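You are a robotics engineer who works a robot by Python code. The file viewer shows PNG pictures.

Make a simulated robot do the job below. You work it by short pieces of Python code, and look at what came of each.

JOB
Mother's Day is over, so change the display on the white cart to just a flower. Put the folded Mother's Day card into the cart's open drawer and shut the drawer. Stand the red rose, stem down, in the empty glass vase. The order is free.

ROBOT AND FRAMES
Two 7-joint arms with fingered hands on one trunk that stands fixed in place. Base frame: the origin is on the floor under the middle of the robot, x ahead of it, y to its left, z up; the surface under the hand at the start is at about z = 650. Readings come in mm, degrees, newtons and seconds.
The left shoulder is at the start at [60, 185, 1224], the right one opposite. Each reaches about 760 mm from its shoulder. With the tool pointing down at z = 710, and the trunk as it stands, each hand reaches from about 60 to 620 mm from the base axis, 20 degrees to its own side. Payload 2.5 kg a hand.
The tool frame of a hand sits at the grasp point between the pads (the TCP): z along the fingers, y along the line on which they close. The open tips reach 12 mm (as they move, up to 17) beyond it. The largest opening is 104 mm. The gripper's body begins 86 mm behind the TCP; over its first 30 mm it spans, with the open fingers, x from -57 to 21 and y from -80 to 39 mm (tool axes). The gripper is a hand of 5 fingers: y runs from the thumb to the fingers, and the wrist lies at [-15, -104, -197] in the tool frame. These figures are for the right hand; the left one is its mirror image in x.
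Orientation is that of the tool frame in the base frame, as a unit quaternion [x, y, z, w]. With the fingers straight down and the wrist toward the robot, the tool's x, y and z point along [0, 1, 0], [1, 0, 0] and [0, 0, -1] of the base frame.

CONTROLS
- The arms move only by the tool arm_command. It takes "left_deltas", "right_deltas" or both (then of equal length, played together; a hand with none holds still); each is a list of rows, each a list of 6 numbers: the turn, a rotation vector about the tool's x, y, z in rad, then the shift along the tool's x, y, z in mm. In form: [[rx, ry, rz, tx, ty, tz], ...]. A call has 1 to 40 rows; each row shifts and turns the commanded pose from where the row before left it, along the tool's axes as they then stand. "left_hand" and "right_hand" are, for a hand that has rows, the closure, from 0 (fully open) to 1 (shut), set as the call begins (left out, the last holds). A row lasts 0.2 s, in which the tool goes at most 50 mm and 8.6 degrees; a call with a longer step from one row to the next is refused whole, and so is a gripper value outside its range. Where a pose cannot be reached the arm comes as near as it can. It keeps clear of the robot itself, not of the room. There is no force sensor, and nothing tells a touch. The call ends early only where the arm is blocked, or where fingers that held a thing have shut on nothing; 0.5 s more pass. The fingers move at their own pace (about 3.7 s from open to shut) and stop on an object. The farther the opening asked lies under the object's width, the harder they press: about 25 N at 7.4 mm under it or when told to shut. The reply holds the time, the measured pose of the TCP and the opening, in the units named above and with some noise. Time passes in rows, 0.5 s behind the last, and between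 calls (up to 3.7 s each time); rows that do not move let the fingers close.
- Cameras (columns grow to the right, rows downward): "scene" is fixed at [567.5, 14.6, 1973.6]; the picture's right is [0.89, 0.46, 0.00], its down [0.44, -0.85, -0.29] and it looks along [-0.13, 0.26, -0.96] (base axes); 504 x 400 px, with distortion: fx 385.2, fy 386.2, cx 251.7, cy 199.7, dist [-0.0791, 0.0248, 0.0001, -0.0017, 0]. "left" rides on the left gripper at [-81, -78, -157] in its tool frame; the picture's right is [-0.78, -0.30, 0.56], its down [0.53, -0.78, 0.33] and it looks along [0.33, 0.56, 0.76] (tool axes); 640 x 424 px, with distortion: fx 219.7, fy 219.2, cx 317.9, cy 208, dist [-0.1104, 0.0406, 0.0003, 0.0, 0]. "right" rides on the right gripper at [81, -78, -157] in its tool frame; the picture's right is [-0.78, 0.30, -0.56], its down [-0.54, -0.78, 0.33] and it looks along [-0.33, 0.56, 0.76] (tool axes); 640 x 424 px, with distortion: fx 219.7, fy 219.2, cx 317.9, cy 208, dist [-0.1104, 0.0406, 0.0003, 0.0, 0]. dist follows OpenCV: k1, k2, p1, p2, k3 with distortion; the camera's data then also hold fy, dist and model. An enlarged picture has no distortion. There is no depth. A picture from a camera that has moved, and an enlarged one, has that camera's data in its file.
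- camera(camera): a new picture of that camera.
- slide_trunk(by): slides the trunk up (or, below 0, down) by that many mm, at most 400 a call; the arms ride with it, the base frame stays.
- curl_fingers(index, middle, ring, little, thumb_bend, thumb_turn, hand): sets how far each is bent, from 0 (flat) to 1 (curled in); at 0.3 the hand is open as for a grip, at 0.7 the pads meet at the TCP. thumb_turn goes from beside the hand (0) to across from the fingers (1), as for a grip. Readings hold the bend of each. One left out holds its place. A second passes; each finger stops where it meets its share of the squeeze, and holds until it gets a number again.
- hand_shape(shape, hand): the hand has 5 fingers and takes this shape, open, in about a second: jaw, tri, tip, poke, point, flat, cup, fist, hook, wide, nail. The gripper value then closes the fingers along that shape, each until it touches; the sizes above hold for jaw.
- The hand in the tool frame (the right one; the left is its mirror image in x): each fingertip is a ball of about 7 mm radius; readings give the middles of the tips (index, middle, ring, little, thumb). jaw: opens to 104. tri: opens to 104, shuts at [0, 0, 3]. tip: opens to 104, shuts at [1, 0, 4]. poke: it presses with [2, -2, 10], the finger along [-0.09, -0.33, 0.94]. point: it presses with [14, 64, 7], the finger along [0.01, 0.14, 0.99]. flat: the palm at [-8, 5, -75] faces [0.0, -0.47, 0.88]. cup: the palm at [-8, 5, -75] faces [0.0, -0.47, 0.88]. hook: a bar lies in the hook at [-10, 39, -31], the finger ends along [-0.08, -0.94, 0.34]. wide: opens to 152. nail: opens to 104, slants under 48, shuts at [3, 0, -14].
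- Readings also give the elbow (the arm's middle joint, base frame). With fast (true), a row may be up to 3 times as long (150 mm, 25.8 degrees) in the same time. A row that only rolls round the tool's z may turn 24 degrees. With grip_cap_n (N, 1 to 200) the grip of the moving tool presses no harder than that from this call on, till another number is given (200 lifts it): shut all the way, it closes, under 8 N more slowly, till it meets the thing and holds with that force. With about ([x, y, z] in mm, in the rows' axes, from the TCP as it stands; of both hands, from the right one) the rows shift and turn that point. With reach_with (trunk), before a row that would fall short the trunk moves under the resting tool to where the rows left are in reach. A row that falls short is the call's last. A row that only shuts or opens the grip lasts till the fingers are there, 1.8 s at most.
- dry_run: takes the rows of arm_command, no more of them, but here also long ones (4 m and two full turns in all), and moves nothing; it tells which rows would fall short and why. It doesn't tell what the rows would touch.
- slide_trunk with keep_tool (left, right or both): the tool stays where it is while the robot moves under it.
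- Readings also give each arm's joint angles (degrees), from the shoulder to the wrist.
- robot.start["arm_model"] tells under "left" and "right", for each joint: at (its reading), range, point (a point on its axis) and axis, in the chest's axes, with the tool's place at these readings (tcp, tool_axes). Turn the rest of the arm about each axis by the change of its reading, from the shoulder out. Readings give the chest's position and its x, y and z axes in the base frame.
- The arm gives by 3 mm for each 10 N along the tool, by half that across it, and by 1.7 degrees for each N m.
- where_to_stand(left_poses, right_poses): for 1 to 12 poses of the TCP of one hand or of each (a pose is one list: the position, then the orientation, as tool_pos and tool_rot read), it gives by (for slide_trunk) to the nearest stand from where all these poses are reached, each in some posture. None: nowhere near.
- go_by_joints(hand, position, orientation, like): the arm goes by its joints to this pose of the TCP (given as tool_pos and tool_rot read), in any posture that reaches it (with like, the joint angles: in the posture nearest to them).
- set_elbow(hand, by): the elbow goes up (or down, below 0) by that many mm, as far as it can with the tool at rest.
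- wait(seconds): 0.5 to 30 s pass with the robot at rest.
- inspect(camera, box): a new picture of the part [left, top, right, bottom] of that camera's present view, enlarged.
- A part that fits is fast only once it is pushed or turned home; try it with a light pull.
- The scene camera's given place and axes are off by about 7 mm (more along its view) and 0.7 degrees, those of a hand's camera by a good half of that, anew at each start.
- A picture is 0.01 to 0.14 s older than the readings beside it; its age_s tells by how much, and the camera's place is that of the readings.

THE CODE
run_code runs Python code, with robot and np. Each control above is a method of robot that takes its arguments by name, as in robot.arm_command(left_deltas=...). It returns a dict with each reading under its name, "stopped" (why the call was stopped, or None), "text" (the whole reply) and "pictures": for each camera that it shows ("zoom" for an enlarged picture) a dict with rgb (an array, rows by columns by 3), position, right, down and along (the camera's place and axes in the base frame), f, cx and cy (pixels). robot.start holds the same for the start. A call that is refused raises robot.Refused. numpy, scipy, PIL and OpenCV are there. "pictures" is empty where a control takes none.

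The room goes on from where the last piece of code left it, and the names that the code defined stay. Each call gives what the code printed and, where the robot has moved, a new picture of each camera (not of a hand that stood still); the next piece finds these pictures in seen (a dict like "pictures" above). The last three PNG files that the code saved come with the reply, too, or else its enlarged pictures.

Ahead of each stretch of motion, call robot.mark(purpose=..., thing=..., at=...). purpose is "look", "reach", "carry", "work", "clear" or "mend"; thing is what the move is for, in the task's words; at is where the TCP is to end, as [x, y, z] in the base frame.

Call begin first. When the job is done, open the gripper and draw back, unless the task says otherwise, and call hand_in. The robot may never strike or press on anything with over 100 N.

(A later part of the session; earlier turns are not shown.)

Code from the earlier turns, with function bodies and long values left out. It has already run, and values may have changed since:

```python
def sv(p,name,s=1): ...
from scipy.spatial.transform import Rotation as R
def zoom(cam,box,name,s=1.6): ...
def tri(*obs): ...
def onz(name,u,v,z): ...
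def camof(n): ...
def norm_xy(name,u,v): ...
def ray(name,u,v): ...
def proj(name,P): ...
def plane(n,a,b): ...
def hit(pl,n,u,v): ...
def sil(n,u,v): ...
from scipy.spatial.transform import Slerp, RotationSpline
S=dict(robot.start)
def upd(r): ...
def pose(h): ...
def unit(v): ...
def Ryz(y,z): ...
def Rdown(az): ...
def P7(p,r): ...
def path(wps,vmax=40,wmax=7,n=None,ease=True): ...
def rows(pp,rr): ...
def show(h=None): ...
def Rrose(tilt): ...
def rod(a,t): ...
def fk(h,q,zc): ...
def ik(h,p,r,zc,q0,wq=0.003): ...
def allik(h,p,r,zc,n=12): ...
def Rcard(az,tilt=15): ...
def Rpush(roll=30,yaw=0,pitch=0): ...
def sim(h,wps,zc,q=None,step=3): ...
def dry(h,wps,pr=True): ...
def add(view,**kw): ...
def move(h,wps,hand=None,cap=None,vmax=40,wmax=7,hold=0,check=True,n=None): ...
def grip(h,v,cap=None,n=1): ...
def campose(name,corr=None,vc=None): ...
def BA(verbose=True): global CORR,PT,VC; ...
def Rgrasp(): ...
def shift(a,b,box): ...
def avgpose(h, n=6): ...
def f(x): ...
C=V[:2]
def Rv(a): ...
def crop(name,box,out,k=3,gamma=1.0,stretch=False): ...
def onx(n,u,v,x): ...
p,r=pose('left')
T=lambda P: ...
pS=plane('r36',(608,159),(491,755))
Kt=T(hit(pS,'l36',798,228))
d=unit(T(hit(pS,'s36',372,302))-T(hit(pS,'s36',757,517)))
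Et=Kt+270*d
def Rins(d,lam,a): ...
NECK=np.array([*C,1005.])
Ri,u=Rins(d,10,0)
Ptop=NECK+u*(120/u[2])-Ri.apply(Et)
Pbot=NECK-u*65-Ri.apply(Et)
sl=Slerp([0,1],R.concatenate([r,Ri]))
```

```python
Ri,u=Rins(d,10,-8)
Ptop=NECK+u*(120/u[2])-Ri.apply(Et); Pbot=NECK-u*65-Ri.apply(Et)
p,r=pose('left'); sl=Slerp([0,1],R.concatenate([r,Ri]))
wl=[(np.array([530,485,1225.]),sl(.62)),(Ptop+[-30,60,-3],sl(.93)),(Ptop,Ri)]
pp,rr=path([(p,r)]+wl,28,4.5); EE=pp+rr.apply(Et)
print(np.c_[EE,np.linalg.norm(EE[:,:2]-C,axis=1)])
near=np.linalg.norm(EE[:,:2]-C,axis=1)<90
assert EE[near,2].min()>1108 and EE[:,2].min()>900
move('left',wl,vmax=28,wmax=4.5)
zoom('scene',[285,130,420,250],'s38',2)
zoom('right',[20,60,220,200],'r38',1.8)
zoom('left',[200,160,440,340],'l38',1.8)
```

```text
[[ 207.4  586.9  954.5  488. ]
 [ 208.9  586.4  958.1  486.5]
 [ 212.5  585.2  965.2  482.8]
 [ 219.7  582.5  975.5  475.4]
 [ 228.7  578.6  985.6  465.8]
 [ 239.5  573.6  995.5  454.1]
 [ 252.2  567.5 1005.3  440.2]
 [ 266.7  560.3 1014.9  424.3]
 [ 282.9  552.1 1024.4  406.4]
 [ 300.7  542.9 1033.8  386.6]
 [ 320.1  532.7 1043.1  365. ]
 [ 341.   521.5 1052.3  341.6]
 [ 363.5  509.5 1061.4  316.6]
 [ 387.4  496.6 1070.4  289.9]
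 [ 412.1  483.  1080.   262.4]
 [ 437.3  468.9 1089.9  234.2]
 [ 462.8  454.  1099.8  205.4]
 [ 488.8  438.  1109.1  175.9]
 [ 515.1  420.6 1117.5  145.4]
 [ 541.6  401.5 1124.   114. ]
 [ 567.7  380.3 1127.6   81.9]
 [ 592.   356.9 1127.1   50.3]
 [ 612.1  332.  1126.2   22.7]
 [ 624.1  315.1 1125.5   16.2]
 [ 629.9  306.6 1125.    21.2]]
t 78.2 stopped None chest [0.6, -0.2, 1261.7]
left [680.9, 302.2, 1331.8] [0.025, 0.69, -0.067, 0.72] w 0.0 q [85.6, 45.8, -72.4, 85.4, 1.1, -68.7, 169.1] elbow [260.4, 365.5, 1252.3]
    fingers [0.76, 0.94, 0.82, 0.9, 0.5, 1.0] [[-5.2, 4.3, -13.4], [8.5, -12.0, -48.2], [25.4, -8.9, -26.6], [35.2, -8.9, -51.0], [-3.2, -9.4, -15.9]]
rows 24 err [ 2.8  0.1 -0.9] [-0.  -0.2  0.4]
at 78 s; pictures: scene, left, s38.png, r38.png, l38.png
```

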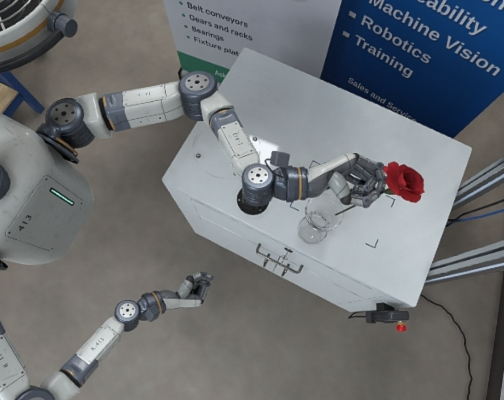

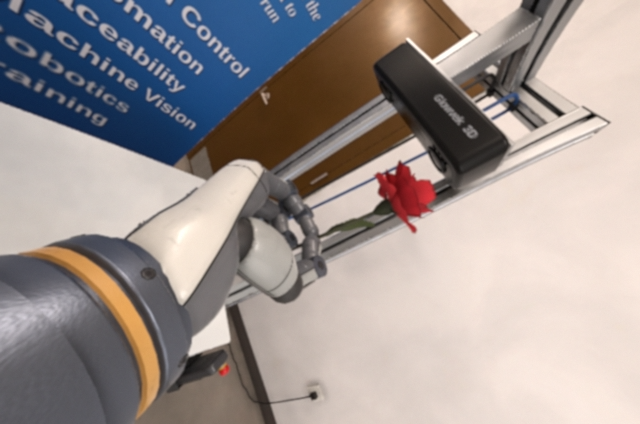

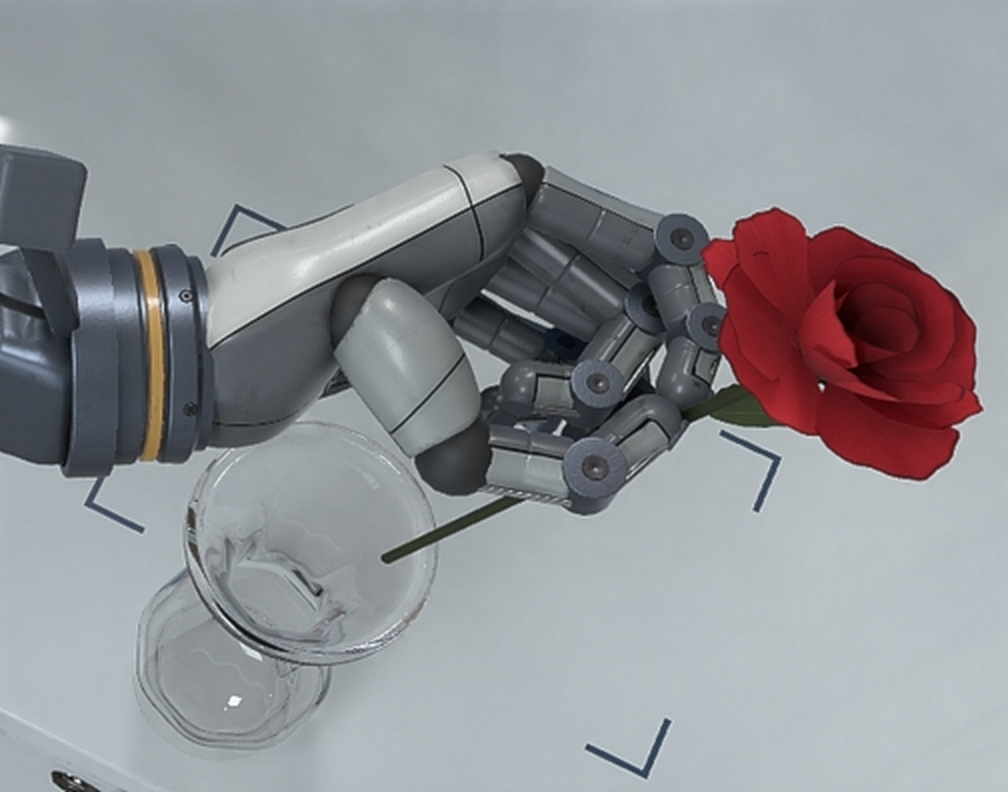

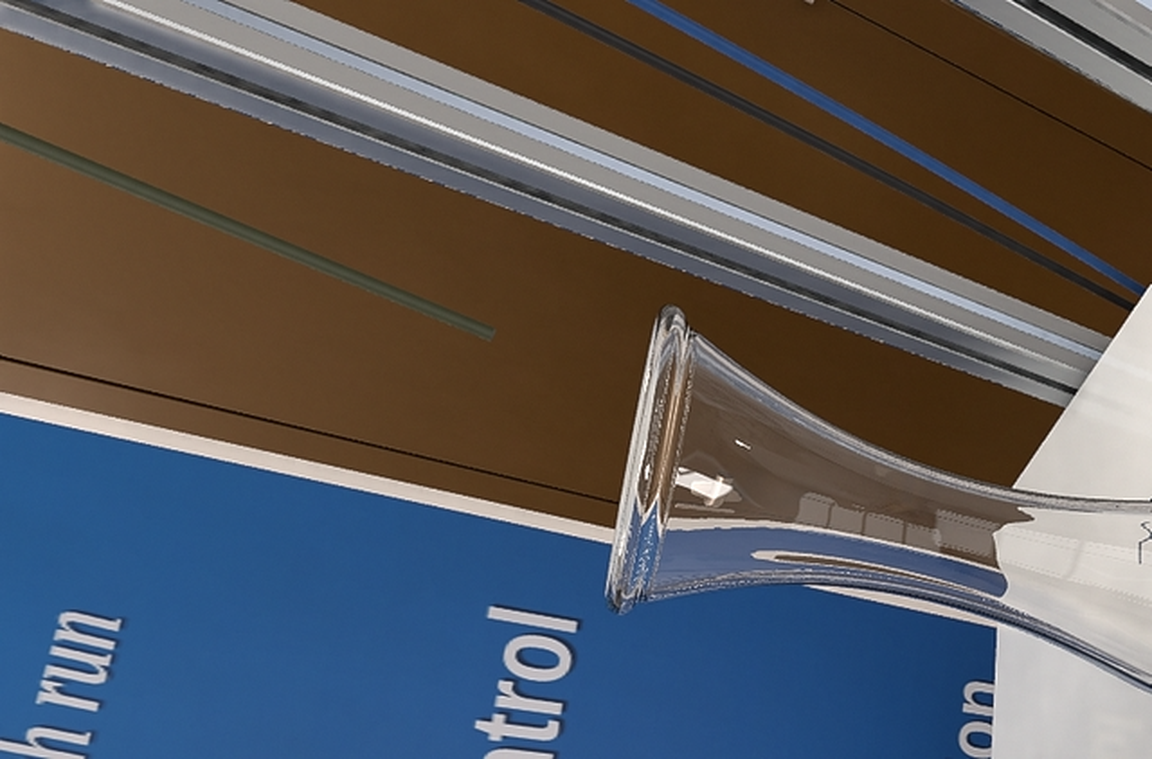

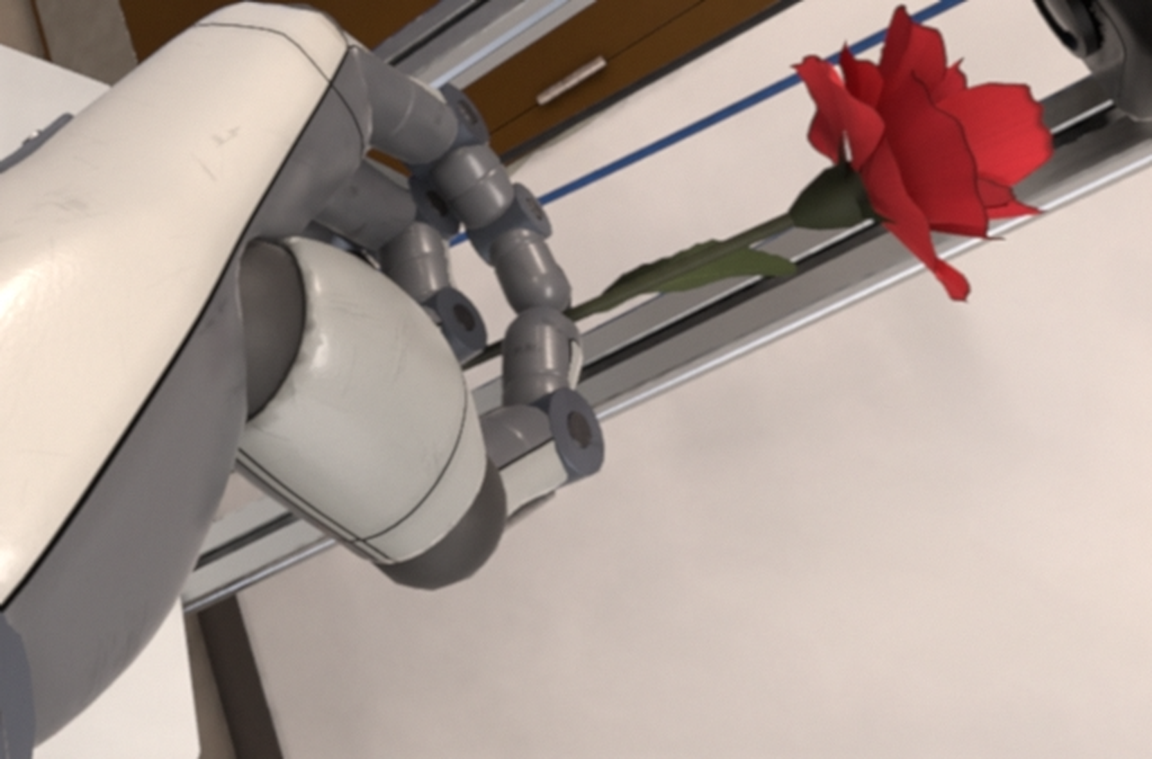

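```python
p,r=pose('left'); T=lambda P: r.inv().apply(P-p)
E=tri(('s38',386,558),('r38',493,334)); print(E,p+r.apply(Et))
print([sil('r38',*uv) for uv in [(670,306),(620,613),(632,455),(1000,486),(960,620)]])
Et=T(E[0]); d=unit(Et-Kt); u=-r.apply(d); print(u*100)
# line through the neck's centre, TCP to z 1170
off=p-E[0]; s=(1170-off[2]-NECK[2])/u[2]; P1=NECK+u*s+off; Pm=NECK+u*70+off
print(P1,P1-off)
assert np.linalg.norm(E[0][:2]-C)<35 and E[1].max()<3
move('left',[(Pm,r),(P1,r)],vmax=16)
zoom('scene',[275,150,390,250],'s39',2)
zoom('right',[30,65,250,215],'r39',1.8)
```

```text
(array([ 633.1,  304.4, 1121.3]), array([0.2, 0.2])) [ 631.8  305.3 1124.3]
[array([  45.4, 1087. ]), array([  45.7, 1085.7]), array([   0.8, 1089.2]), array([ 22.8, 994.8]), array([ 26.4, 998.6])]
[17.  -1.4 98.5]
[ 648.9  308.  1170. ] [601.1 310.2 959.5]
t 81.2 stopped None chest [0.4, 0.7, 1258.8]
left [648.4, 309.4, 1168.1] [0.028, 0.689, -0.067, 0.721] w 0.0 q [37.2, 36.4, -32.5, 91.8, -31.4, -58.7, 165.4] elbow [210.2, 338.9, 1091.4]
    fingers [0.76, 0.94, 0.82, 0.9, 0.5, 1.0] [[-5.2, 4.3, -13.4], [8.5, -12.0, -48.2], [25.4, -8.9, -26.6], [35.2, -8.9, -51.0], [-3.2, -9.4, -15.9]]
rows 13 err [-0.5  1.4 -1.9] [-0.3  0.1 -0.2]
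at 81 s; pictures: scene, left, s39.png, r39.png
```

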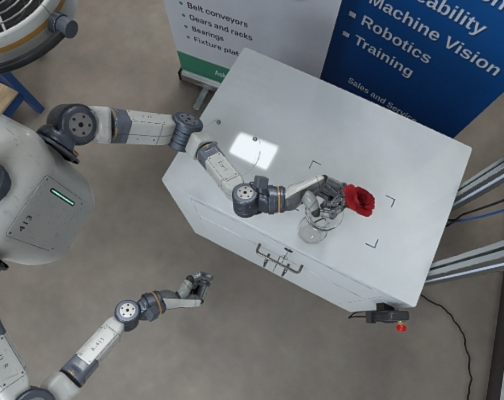

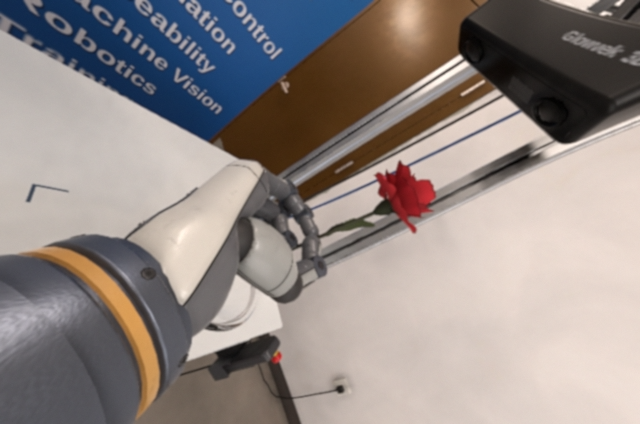

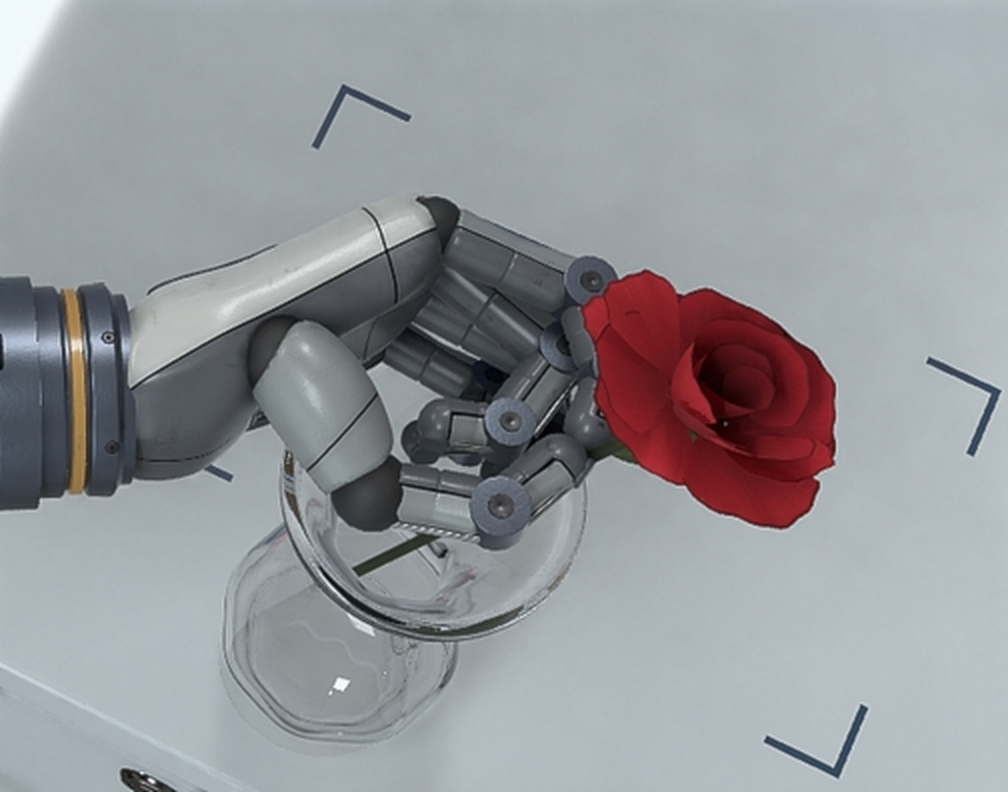

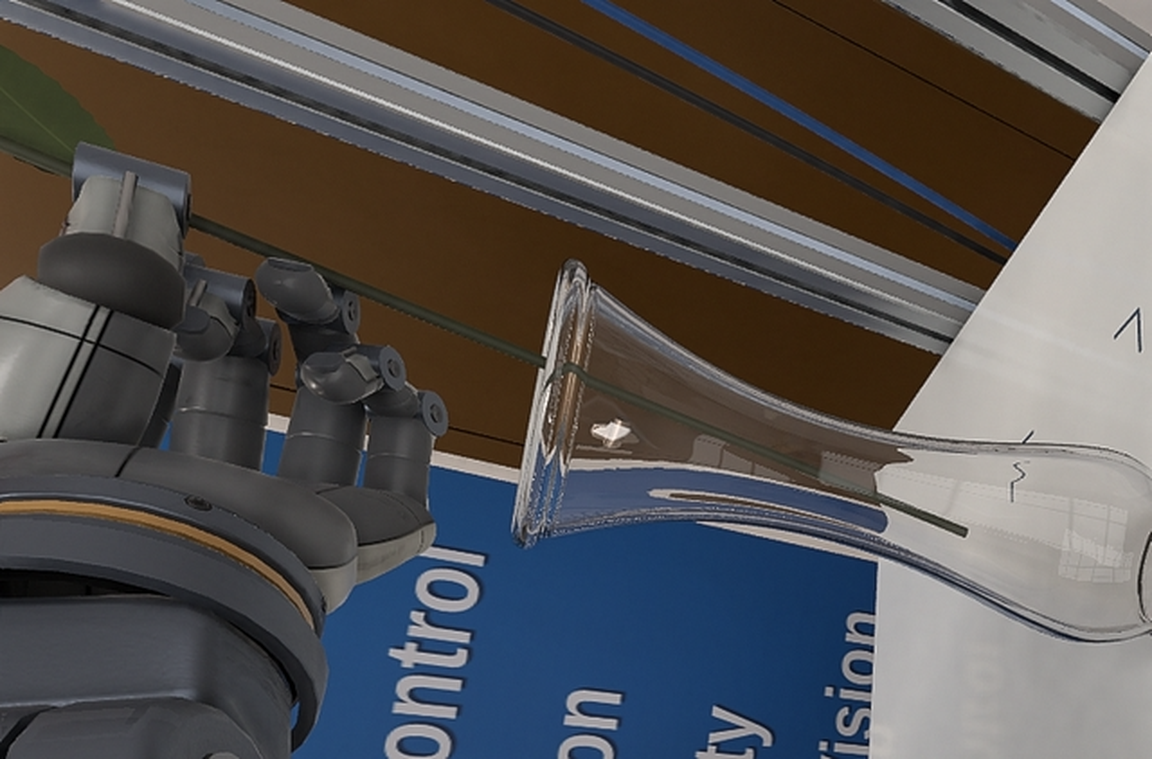

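```python
p,r=pose('left'); T=lambda P: r.inv().apply(P-p)
def ony(n,u_,v_,y): return T(hit((p+r.apply([0,y,0]),r.apply([0,1,0])),n,u_,v_))
HP=np.array([ony('r39',447,415,14),ony('r39',430,392,14),ony('r39',404,368,-2),ony('r39',390,346,-2),ony('r39',436,535,25),ony('r39',359,312,8),ony('r39',350,291,8),[58,20,-80],[-14,-33,-16],[7,-33,-16]])
print(HP)
Gt=Kt+d*55; G0=p+r.apply(Gt); print('pinch',G0)
ax=unit(np.cross([0,0,1],u))
G1=np.array([*(C+unit(u[:2])*29),1135.])
n=10; w=np.minimum(1,np.minimum(np.arange(n)+1,n-np.arange(n))/3); f_=np.r_[0,np.cumsum(w)/w.sum()]
rr=R.from_rotvec(np.outer(f_,ax)*np.radians(33))*r; pp=G0+np.outer(f_,G1-G0)-rr.apply(Gt)
gap=np.array([(pp[i]+rr[i].apply(HP))[:,2].min()-1090 for i in range(n+1)]); print('gap',gap)
rw=rows(pp,rr)
back=[[0,0,0]+[float(x) for x in rr[n].inv().apply([-150,10,40])]]
t=robot.dry_run(left_deltas=rw+back)['text']; print(t)
if 'every row' in t and gap.min()>6:
    upd(robot.arm_command(left_deltas=rw)); show('left'); print(pose('left')[0]-pp[-1])
    zoom('scene',[275,150,390,250],'s40',2)
    zoom('right',[30,65,290,215],'r40',1.8)
```

```text
[[ 56.6  14.  -46.8]
 [ 52.3  14.  -40.3]
 [ 47.6  -2.  -41.4]
 [ 44.2  -2.  -35.5]
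 [ 56.6  25.  -82.5]
 [ 36.    8.  -22.2]
 [ 33.7   8.  -16.1]
 [ 58.   20.  -80. ]
 [-14.  -33.  -16. ]
 [  7.  -33.  -16. ]]
pinch [ 637.5  308.5 1172.1]
gap [15.3 15.3 15.5 14.7 13.2 11.9 11.  10.3  9.8  9.6  9.5]
every row is in reach
left fingertips at the last pose, as now bent (base frame): [[486.0, 324.0, 1178.0], [447.0, 312.0, 1184.0], [457.0, 313.0, 1160.0], [432.0, 315.0, 1163.0], [482.0, 311.0, 1178.0]]
t 83.4 stopped None chest [-0.0, -0.1, 1258.4]
left [643.9, 308.7, 1126.3] [0.025, 0.867, -0.055, 0.494] w 0.0 q [46.1, 32.4, -28.0, 90.6, -3.8, -80.1, 125.7] elbow [242.4, 321.3, 1111.9]
    fingers [0.76, 0.94, 0.81, 0.9, 0.5, 1.0] [[-5.2, 4.3, -13.4], [8.5, -12.0, -48.2], [24.7, -8.4, -23.6], [35.2, -8.9, -51.0], [-3.2, -9.4, -15.9]]
[-0.9  0.4  0.5]
at 83 s; pictures: scene, left, s40.png, r40.png
```

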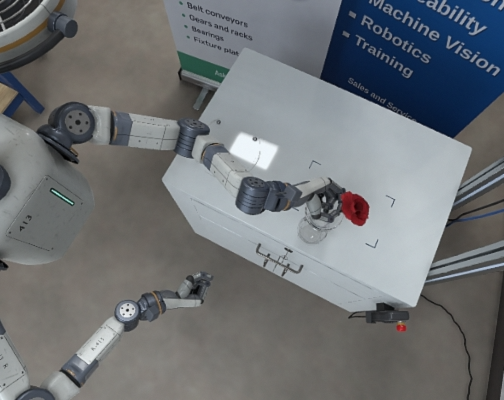

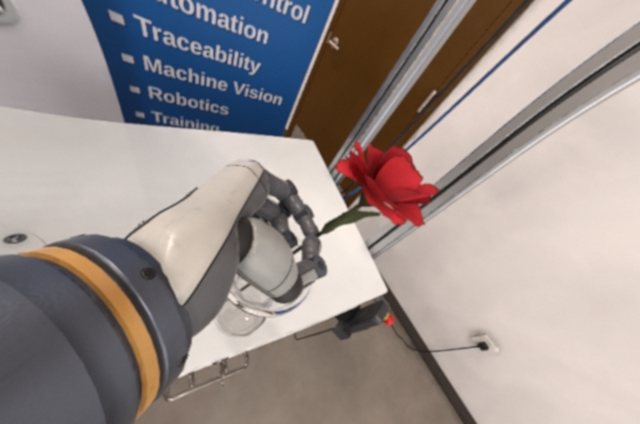

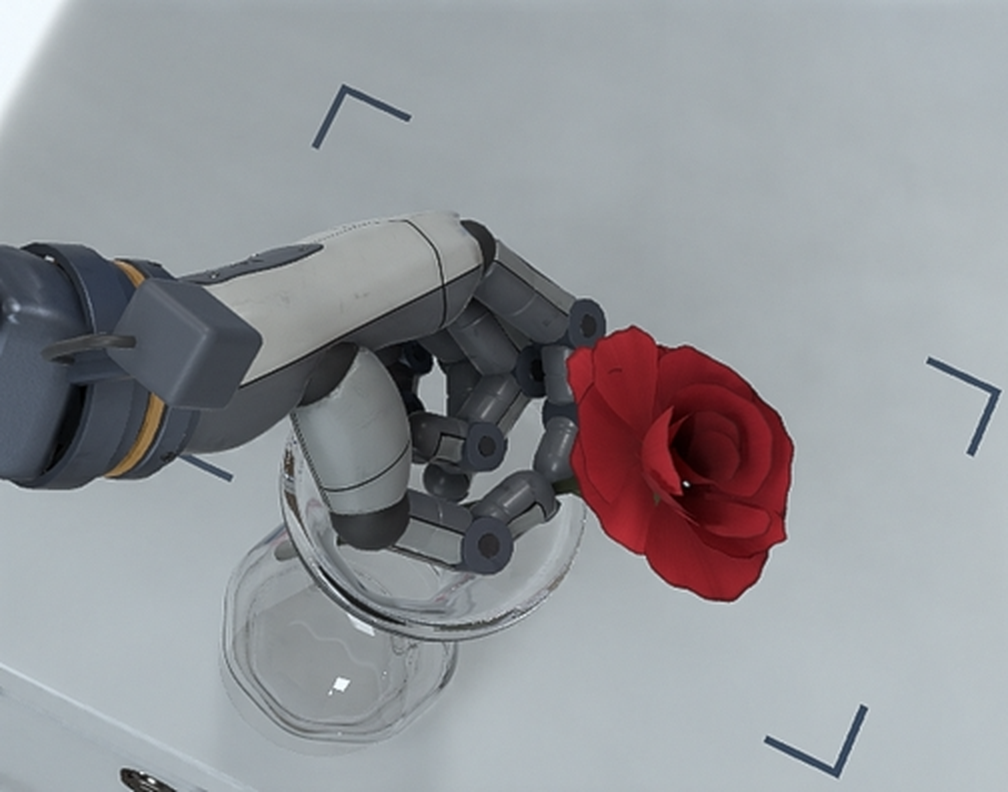

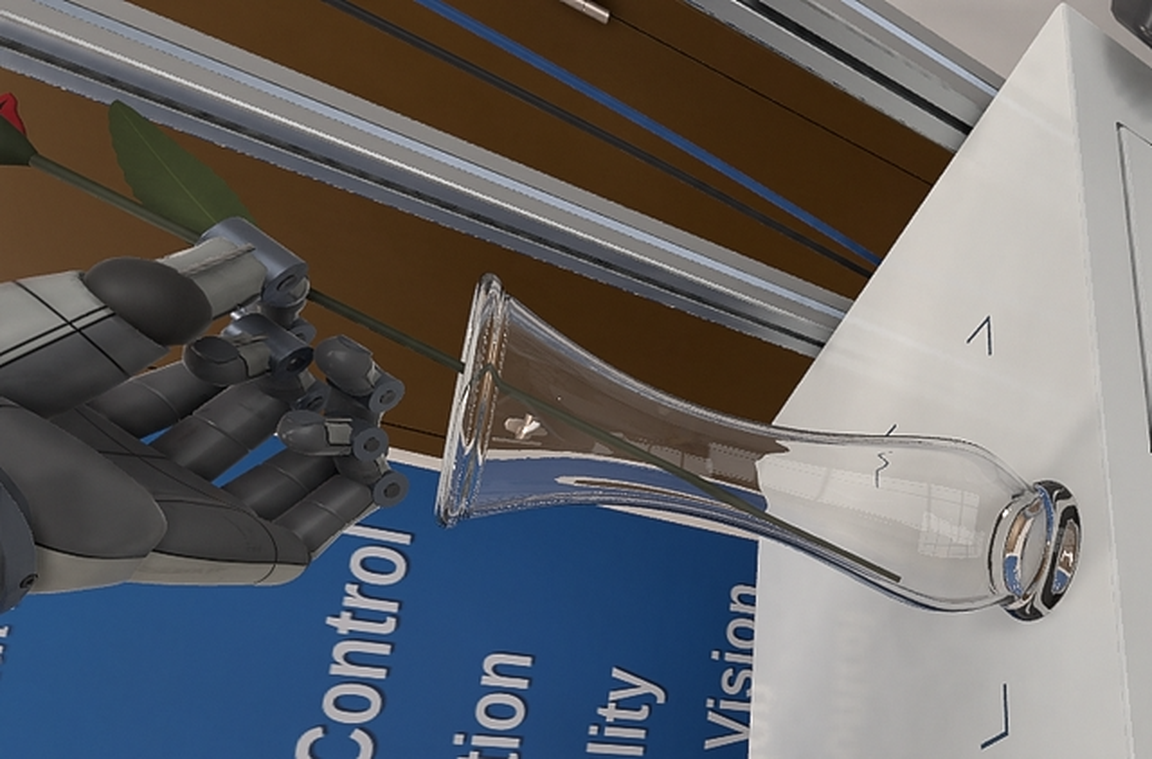

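```python
p,r=pose('left')
steps=[1,3,7,12,18,24,28,28,22,14,7]
rw=[[0,0,0,0,0,-float(s)] for s in steps]
t=robot.dry_run(left_deltas=rw)['text']; print(t)
if 'every row' in t:
    robot.mark(purpose='clear',thing='red rose',at=[float(x) for x in p+r.apply([0,0,-sum(steps)])])
    upd(robot.arm_command(left_deltas=rw,left_hand=0.0,grip_cap_n=200)); show('left')
    zoom('scene',[275,150,390,250],'s41',2)
    zoom('right',[30,65,290,215],'r41',1.8)
```

```text
every row is in reach
left fingertips at the last pose, as now bent (base frame): [[495.0, 334.0, 1220.0], [457.0, 322.0, 1227.0], [469.0, 322.0, 1201.0], [441.0, 325.0, 1206.0], [491.0, 321.0, 1220.0]]
t 86.1 stopped None chest [-0.0, -0.1, 1258.8]
left [505.4, 329.1, 1210.4] [0.025, 0.867, -0.055, 0.494] w 92.7 q [36.9, 48.8, -11.7, 127.8, 12.0, -105.0, 122.3] elbow [184.4, 386.5, 1125.7]
    nail [0.31, 0.93, 0.95, 0.96, 0.33, 0.97] [[-1.4, 57.4, 1.6], [8.8, -3.6, -46.2], [23.9, -7.4, -54.4], [35.9, -10.3, -62.2], [0.2, -60.4, 2.1]]
at 86 s; pictures: scene, left, s41.png, r41.png
```

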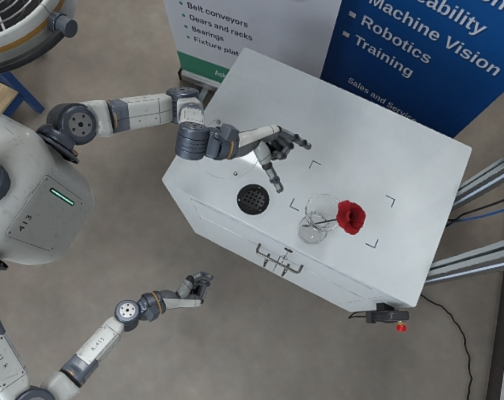

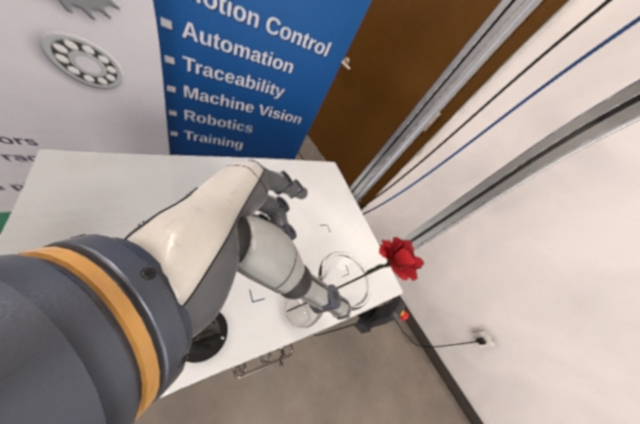

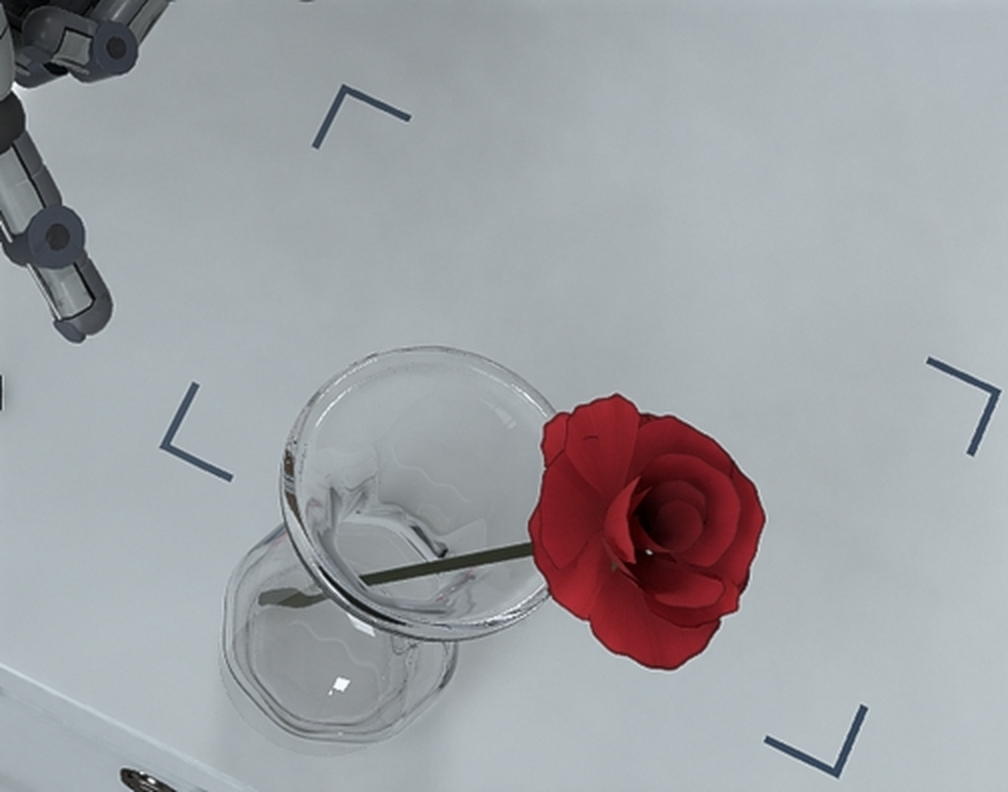

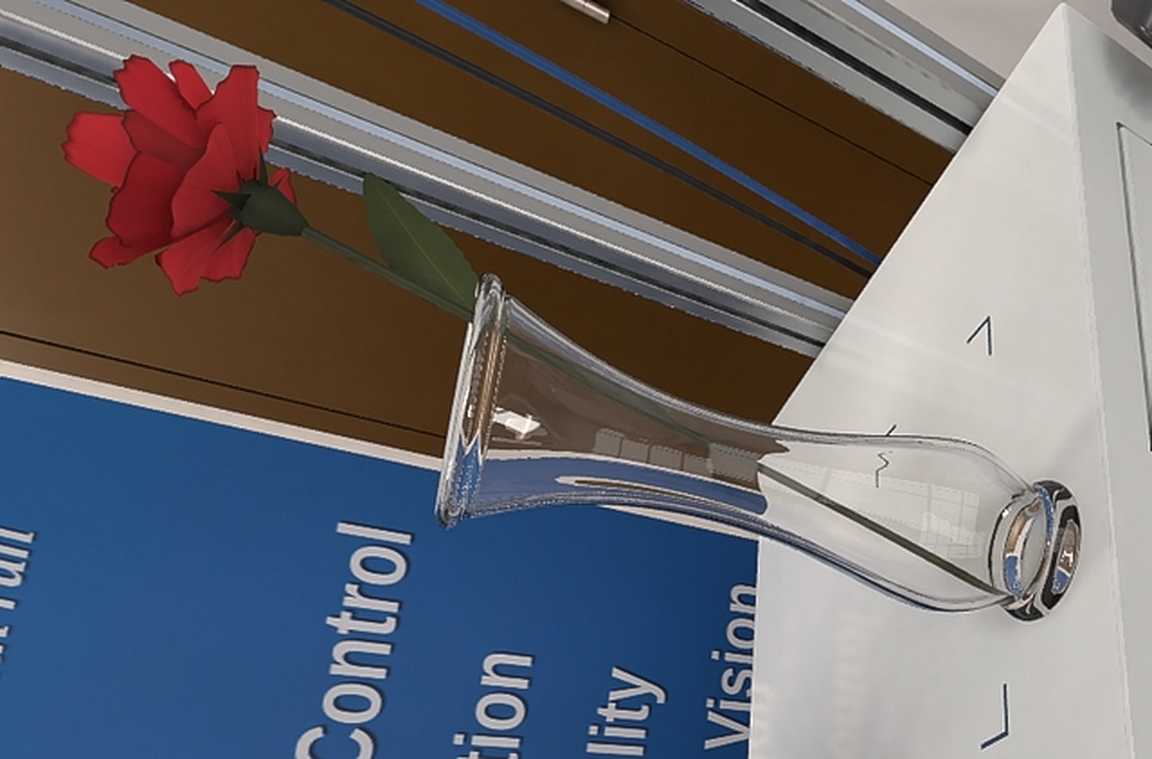

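```python
robot.mark(purpose='clear',thing='drawer',at=[float(x) for x in pose('right')[0]])
upd(robot.hand_shape(shape='jaw',hand='right')); show()
zoom('scene',[275,150,390,250],'s42',2)
zoom('scene',[245,232,315,287],'s43',2)
zoom('scene',[275,180,360,250],'s44',2)
zoom('scene',[165,180,225,230],'s45',2)
print('bloom shift',shift('s41','s42',(270,200,380,330)),'drawer shift',shift('s16','s43',(270,108,345,155)),'vase shift',shift('s_vase','s44',(170,70,300,200)))
```

```text
t 87.5 stopped None chest [-0.0, -0.1, 1258.8]
left [505.7, 329.0, 1210.2] [0.024, 0.867, -0.055, 0.494] w 92.7 q [36.9, 48.7, -11.8, 127.7, 11.9, -105.0, 122.3] elbow [184.4, 386.8, 1129.2]
    nail [0.31, 0.93, 0.95, 0.96, 0.33, 0.97] [[-1.4, 57.4, 1.6], [8.8, -3.6, -46.2], [23.9, -7.4, -54.4], [35.9, -10.3, -62.2], [0.2, -60.4, 2.1]]
right [401.5, 72.8, 956.6] [0.664, 0.383, 0.32, -0.557] w 96.2 q [67.8, 37.2, -116.1, 108.5, -32.9, -26.5, -147.7] elbow [264.6, -334.5, 1166.3]
    jaw [0.32, 0.37, 0.37, 0.43, 0.32, 0.95] [[6.6, 54.4, 4.0], [-11.1, 49.5, 4.5], [-27.9, 49.5, 2.1], [-43.3, 45.9, -14.0], [3.5, -56.4, 3.1]]
bloom shift (np.int64(0), np.int64(0), np.float32(0.99980855)) drawer shift (np.int64(0), np.int64(0), np.float32(0.998557)) vase shift (np.int64(0), np.int64(0), np.float32(0.96075857))
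at 88 s; pictures: scene, right, s43.png, s44.png, s45.png
```

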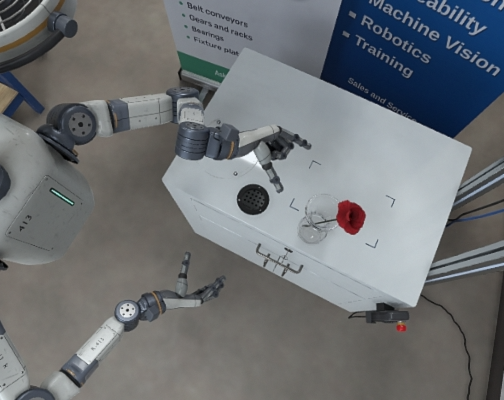

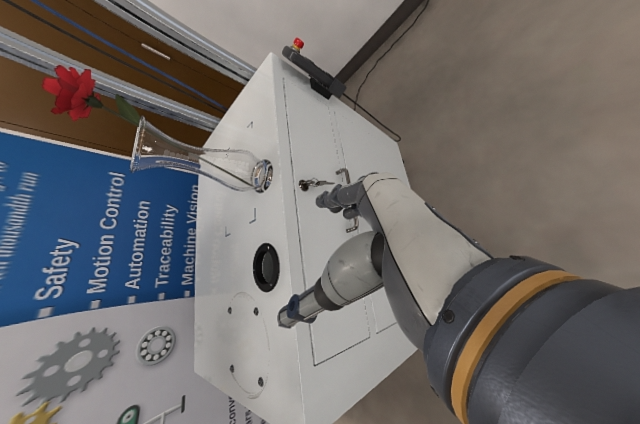

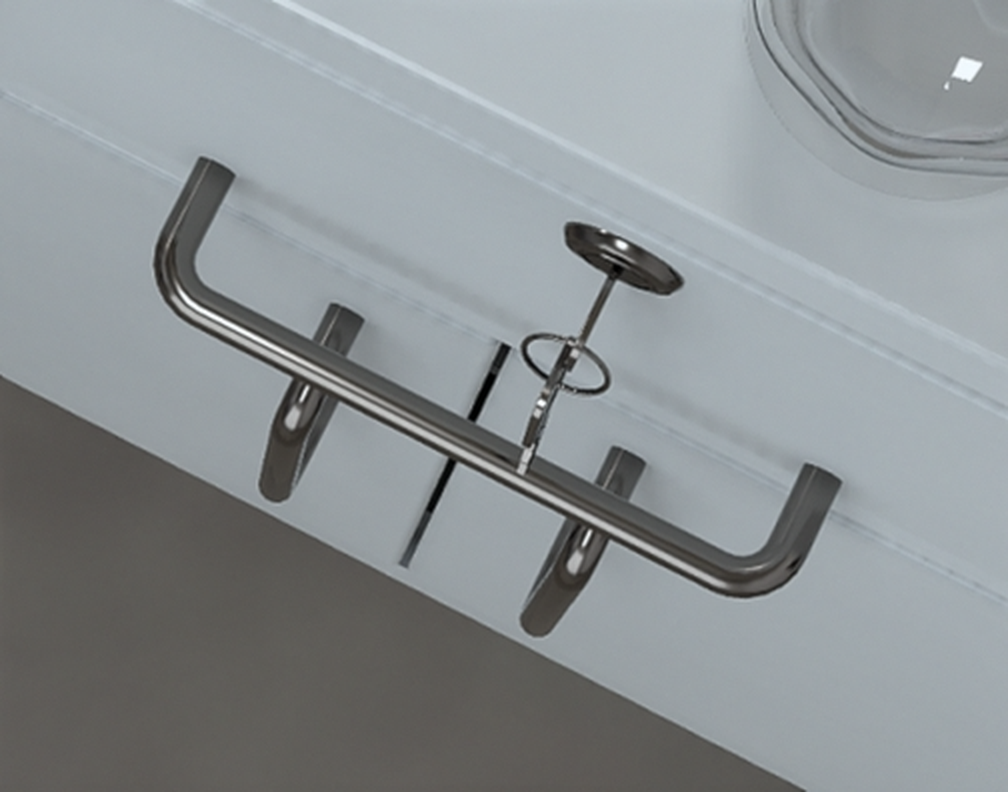

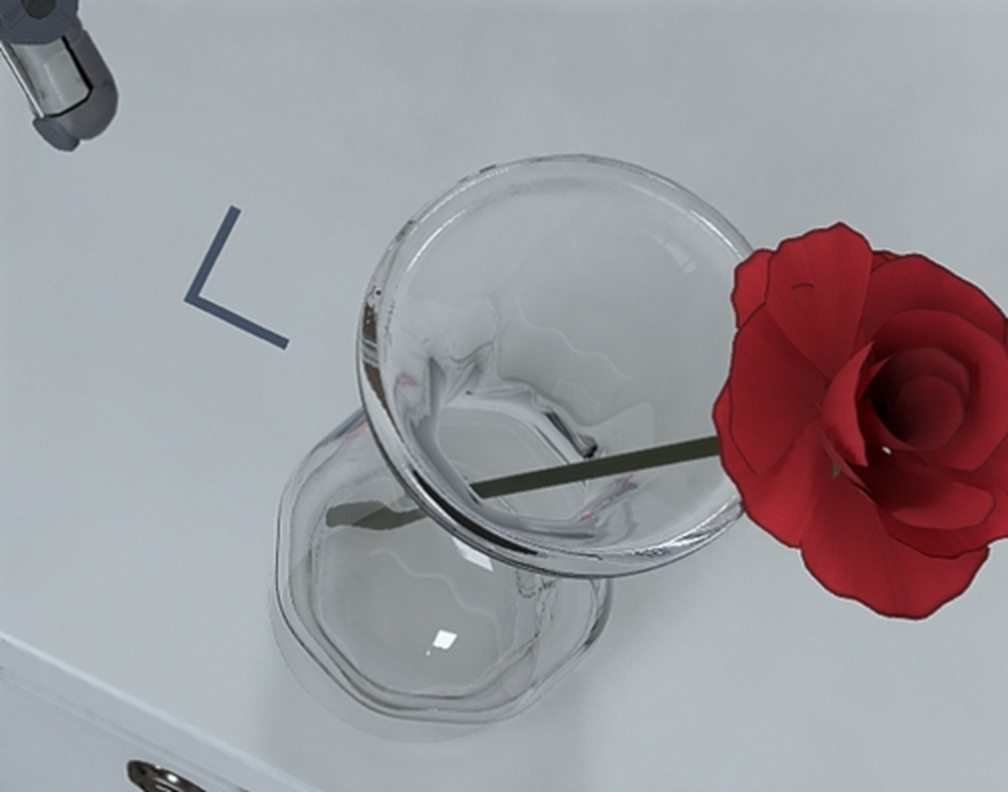

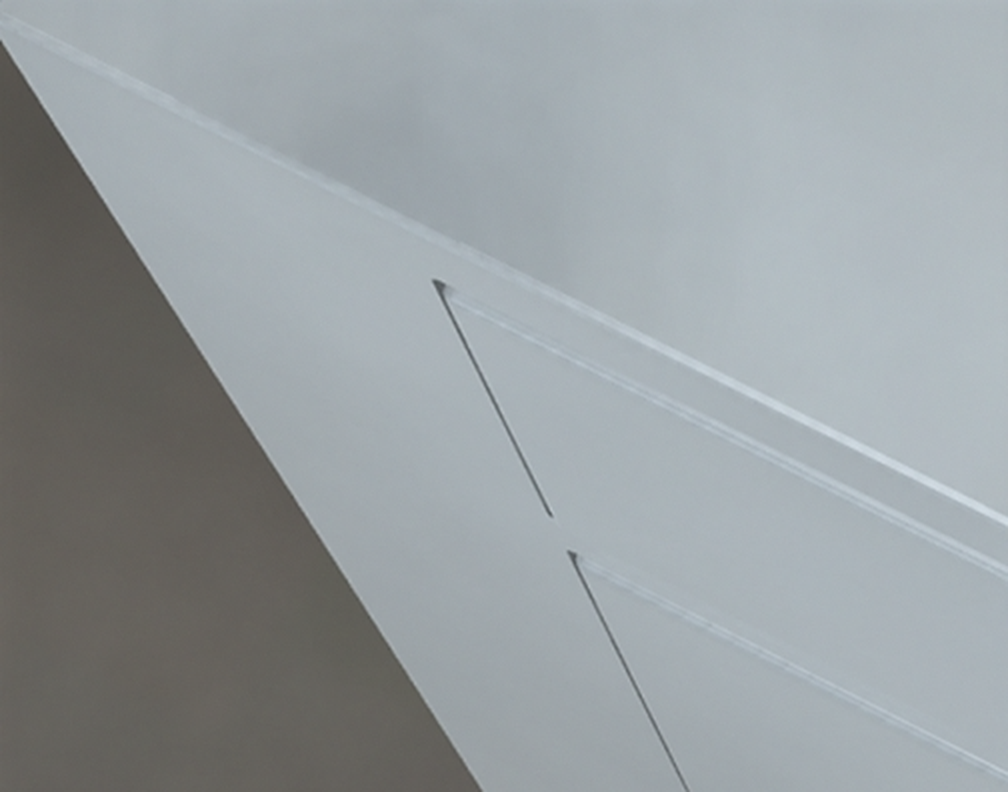

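Request:
hand_in()

```text
Handed in.
```

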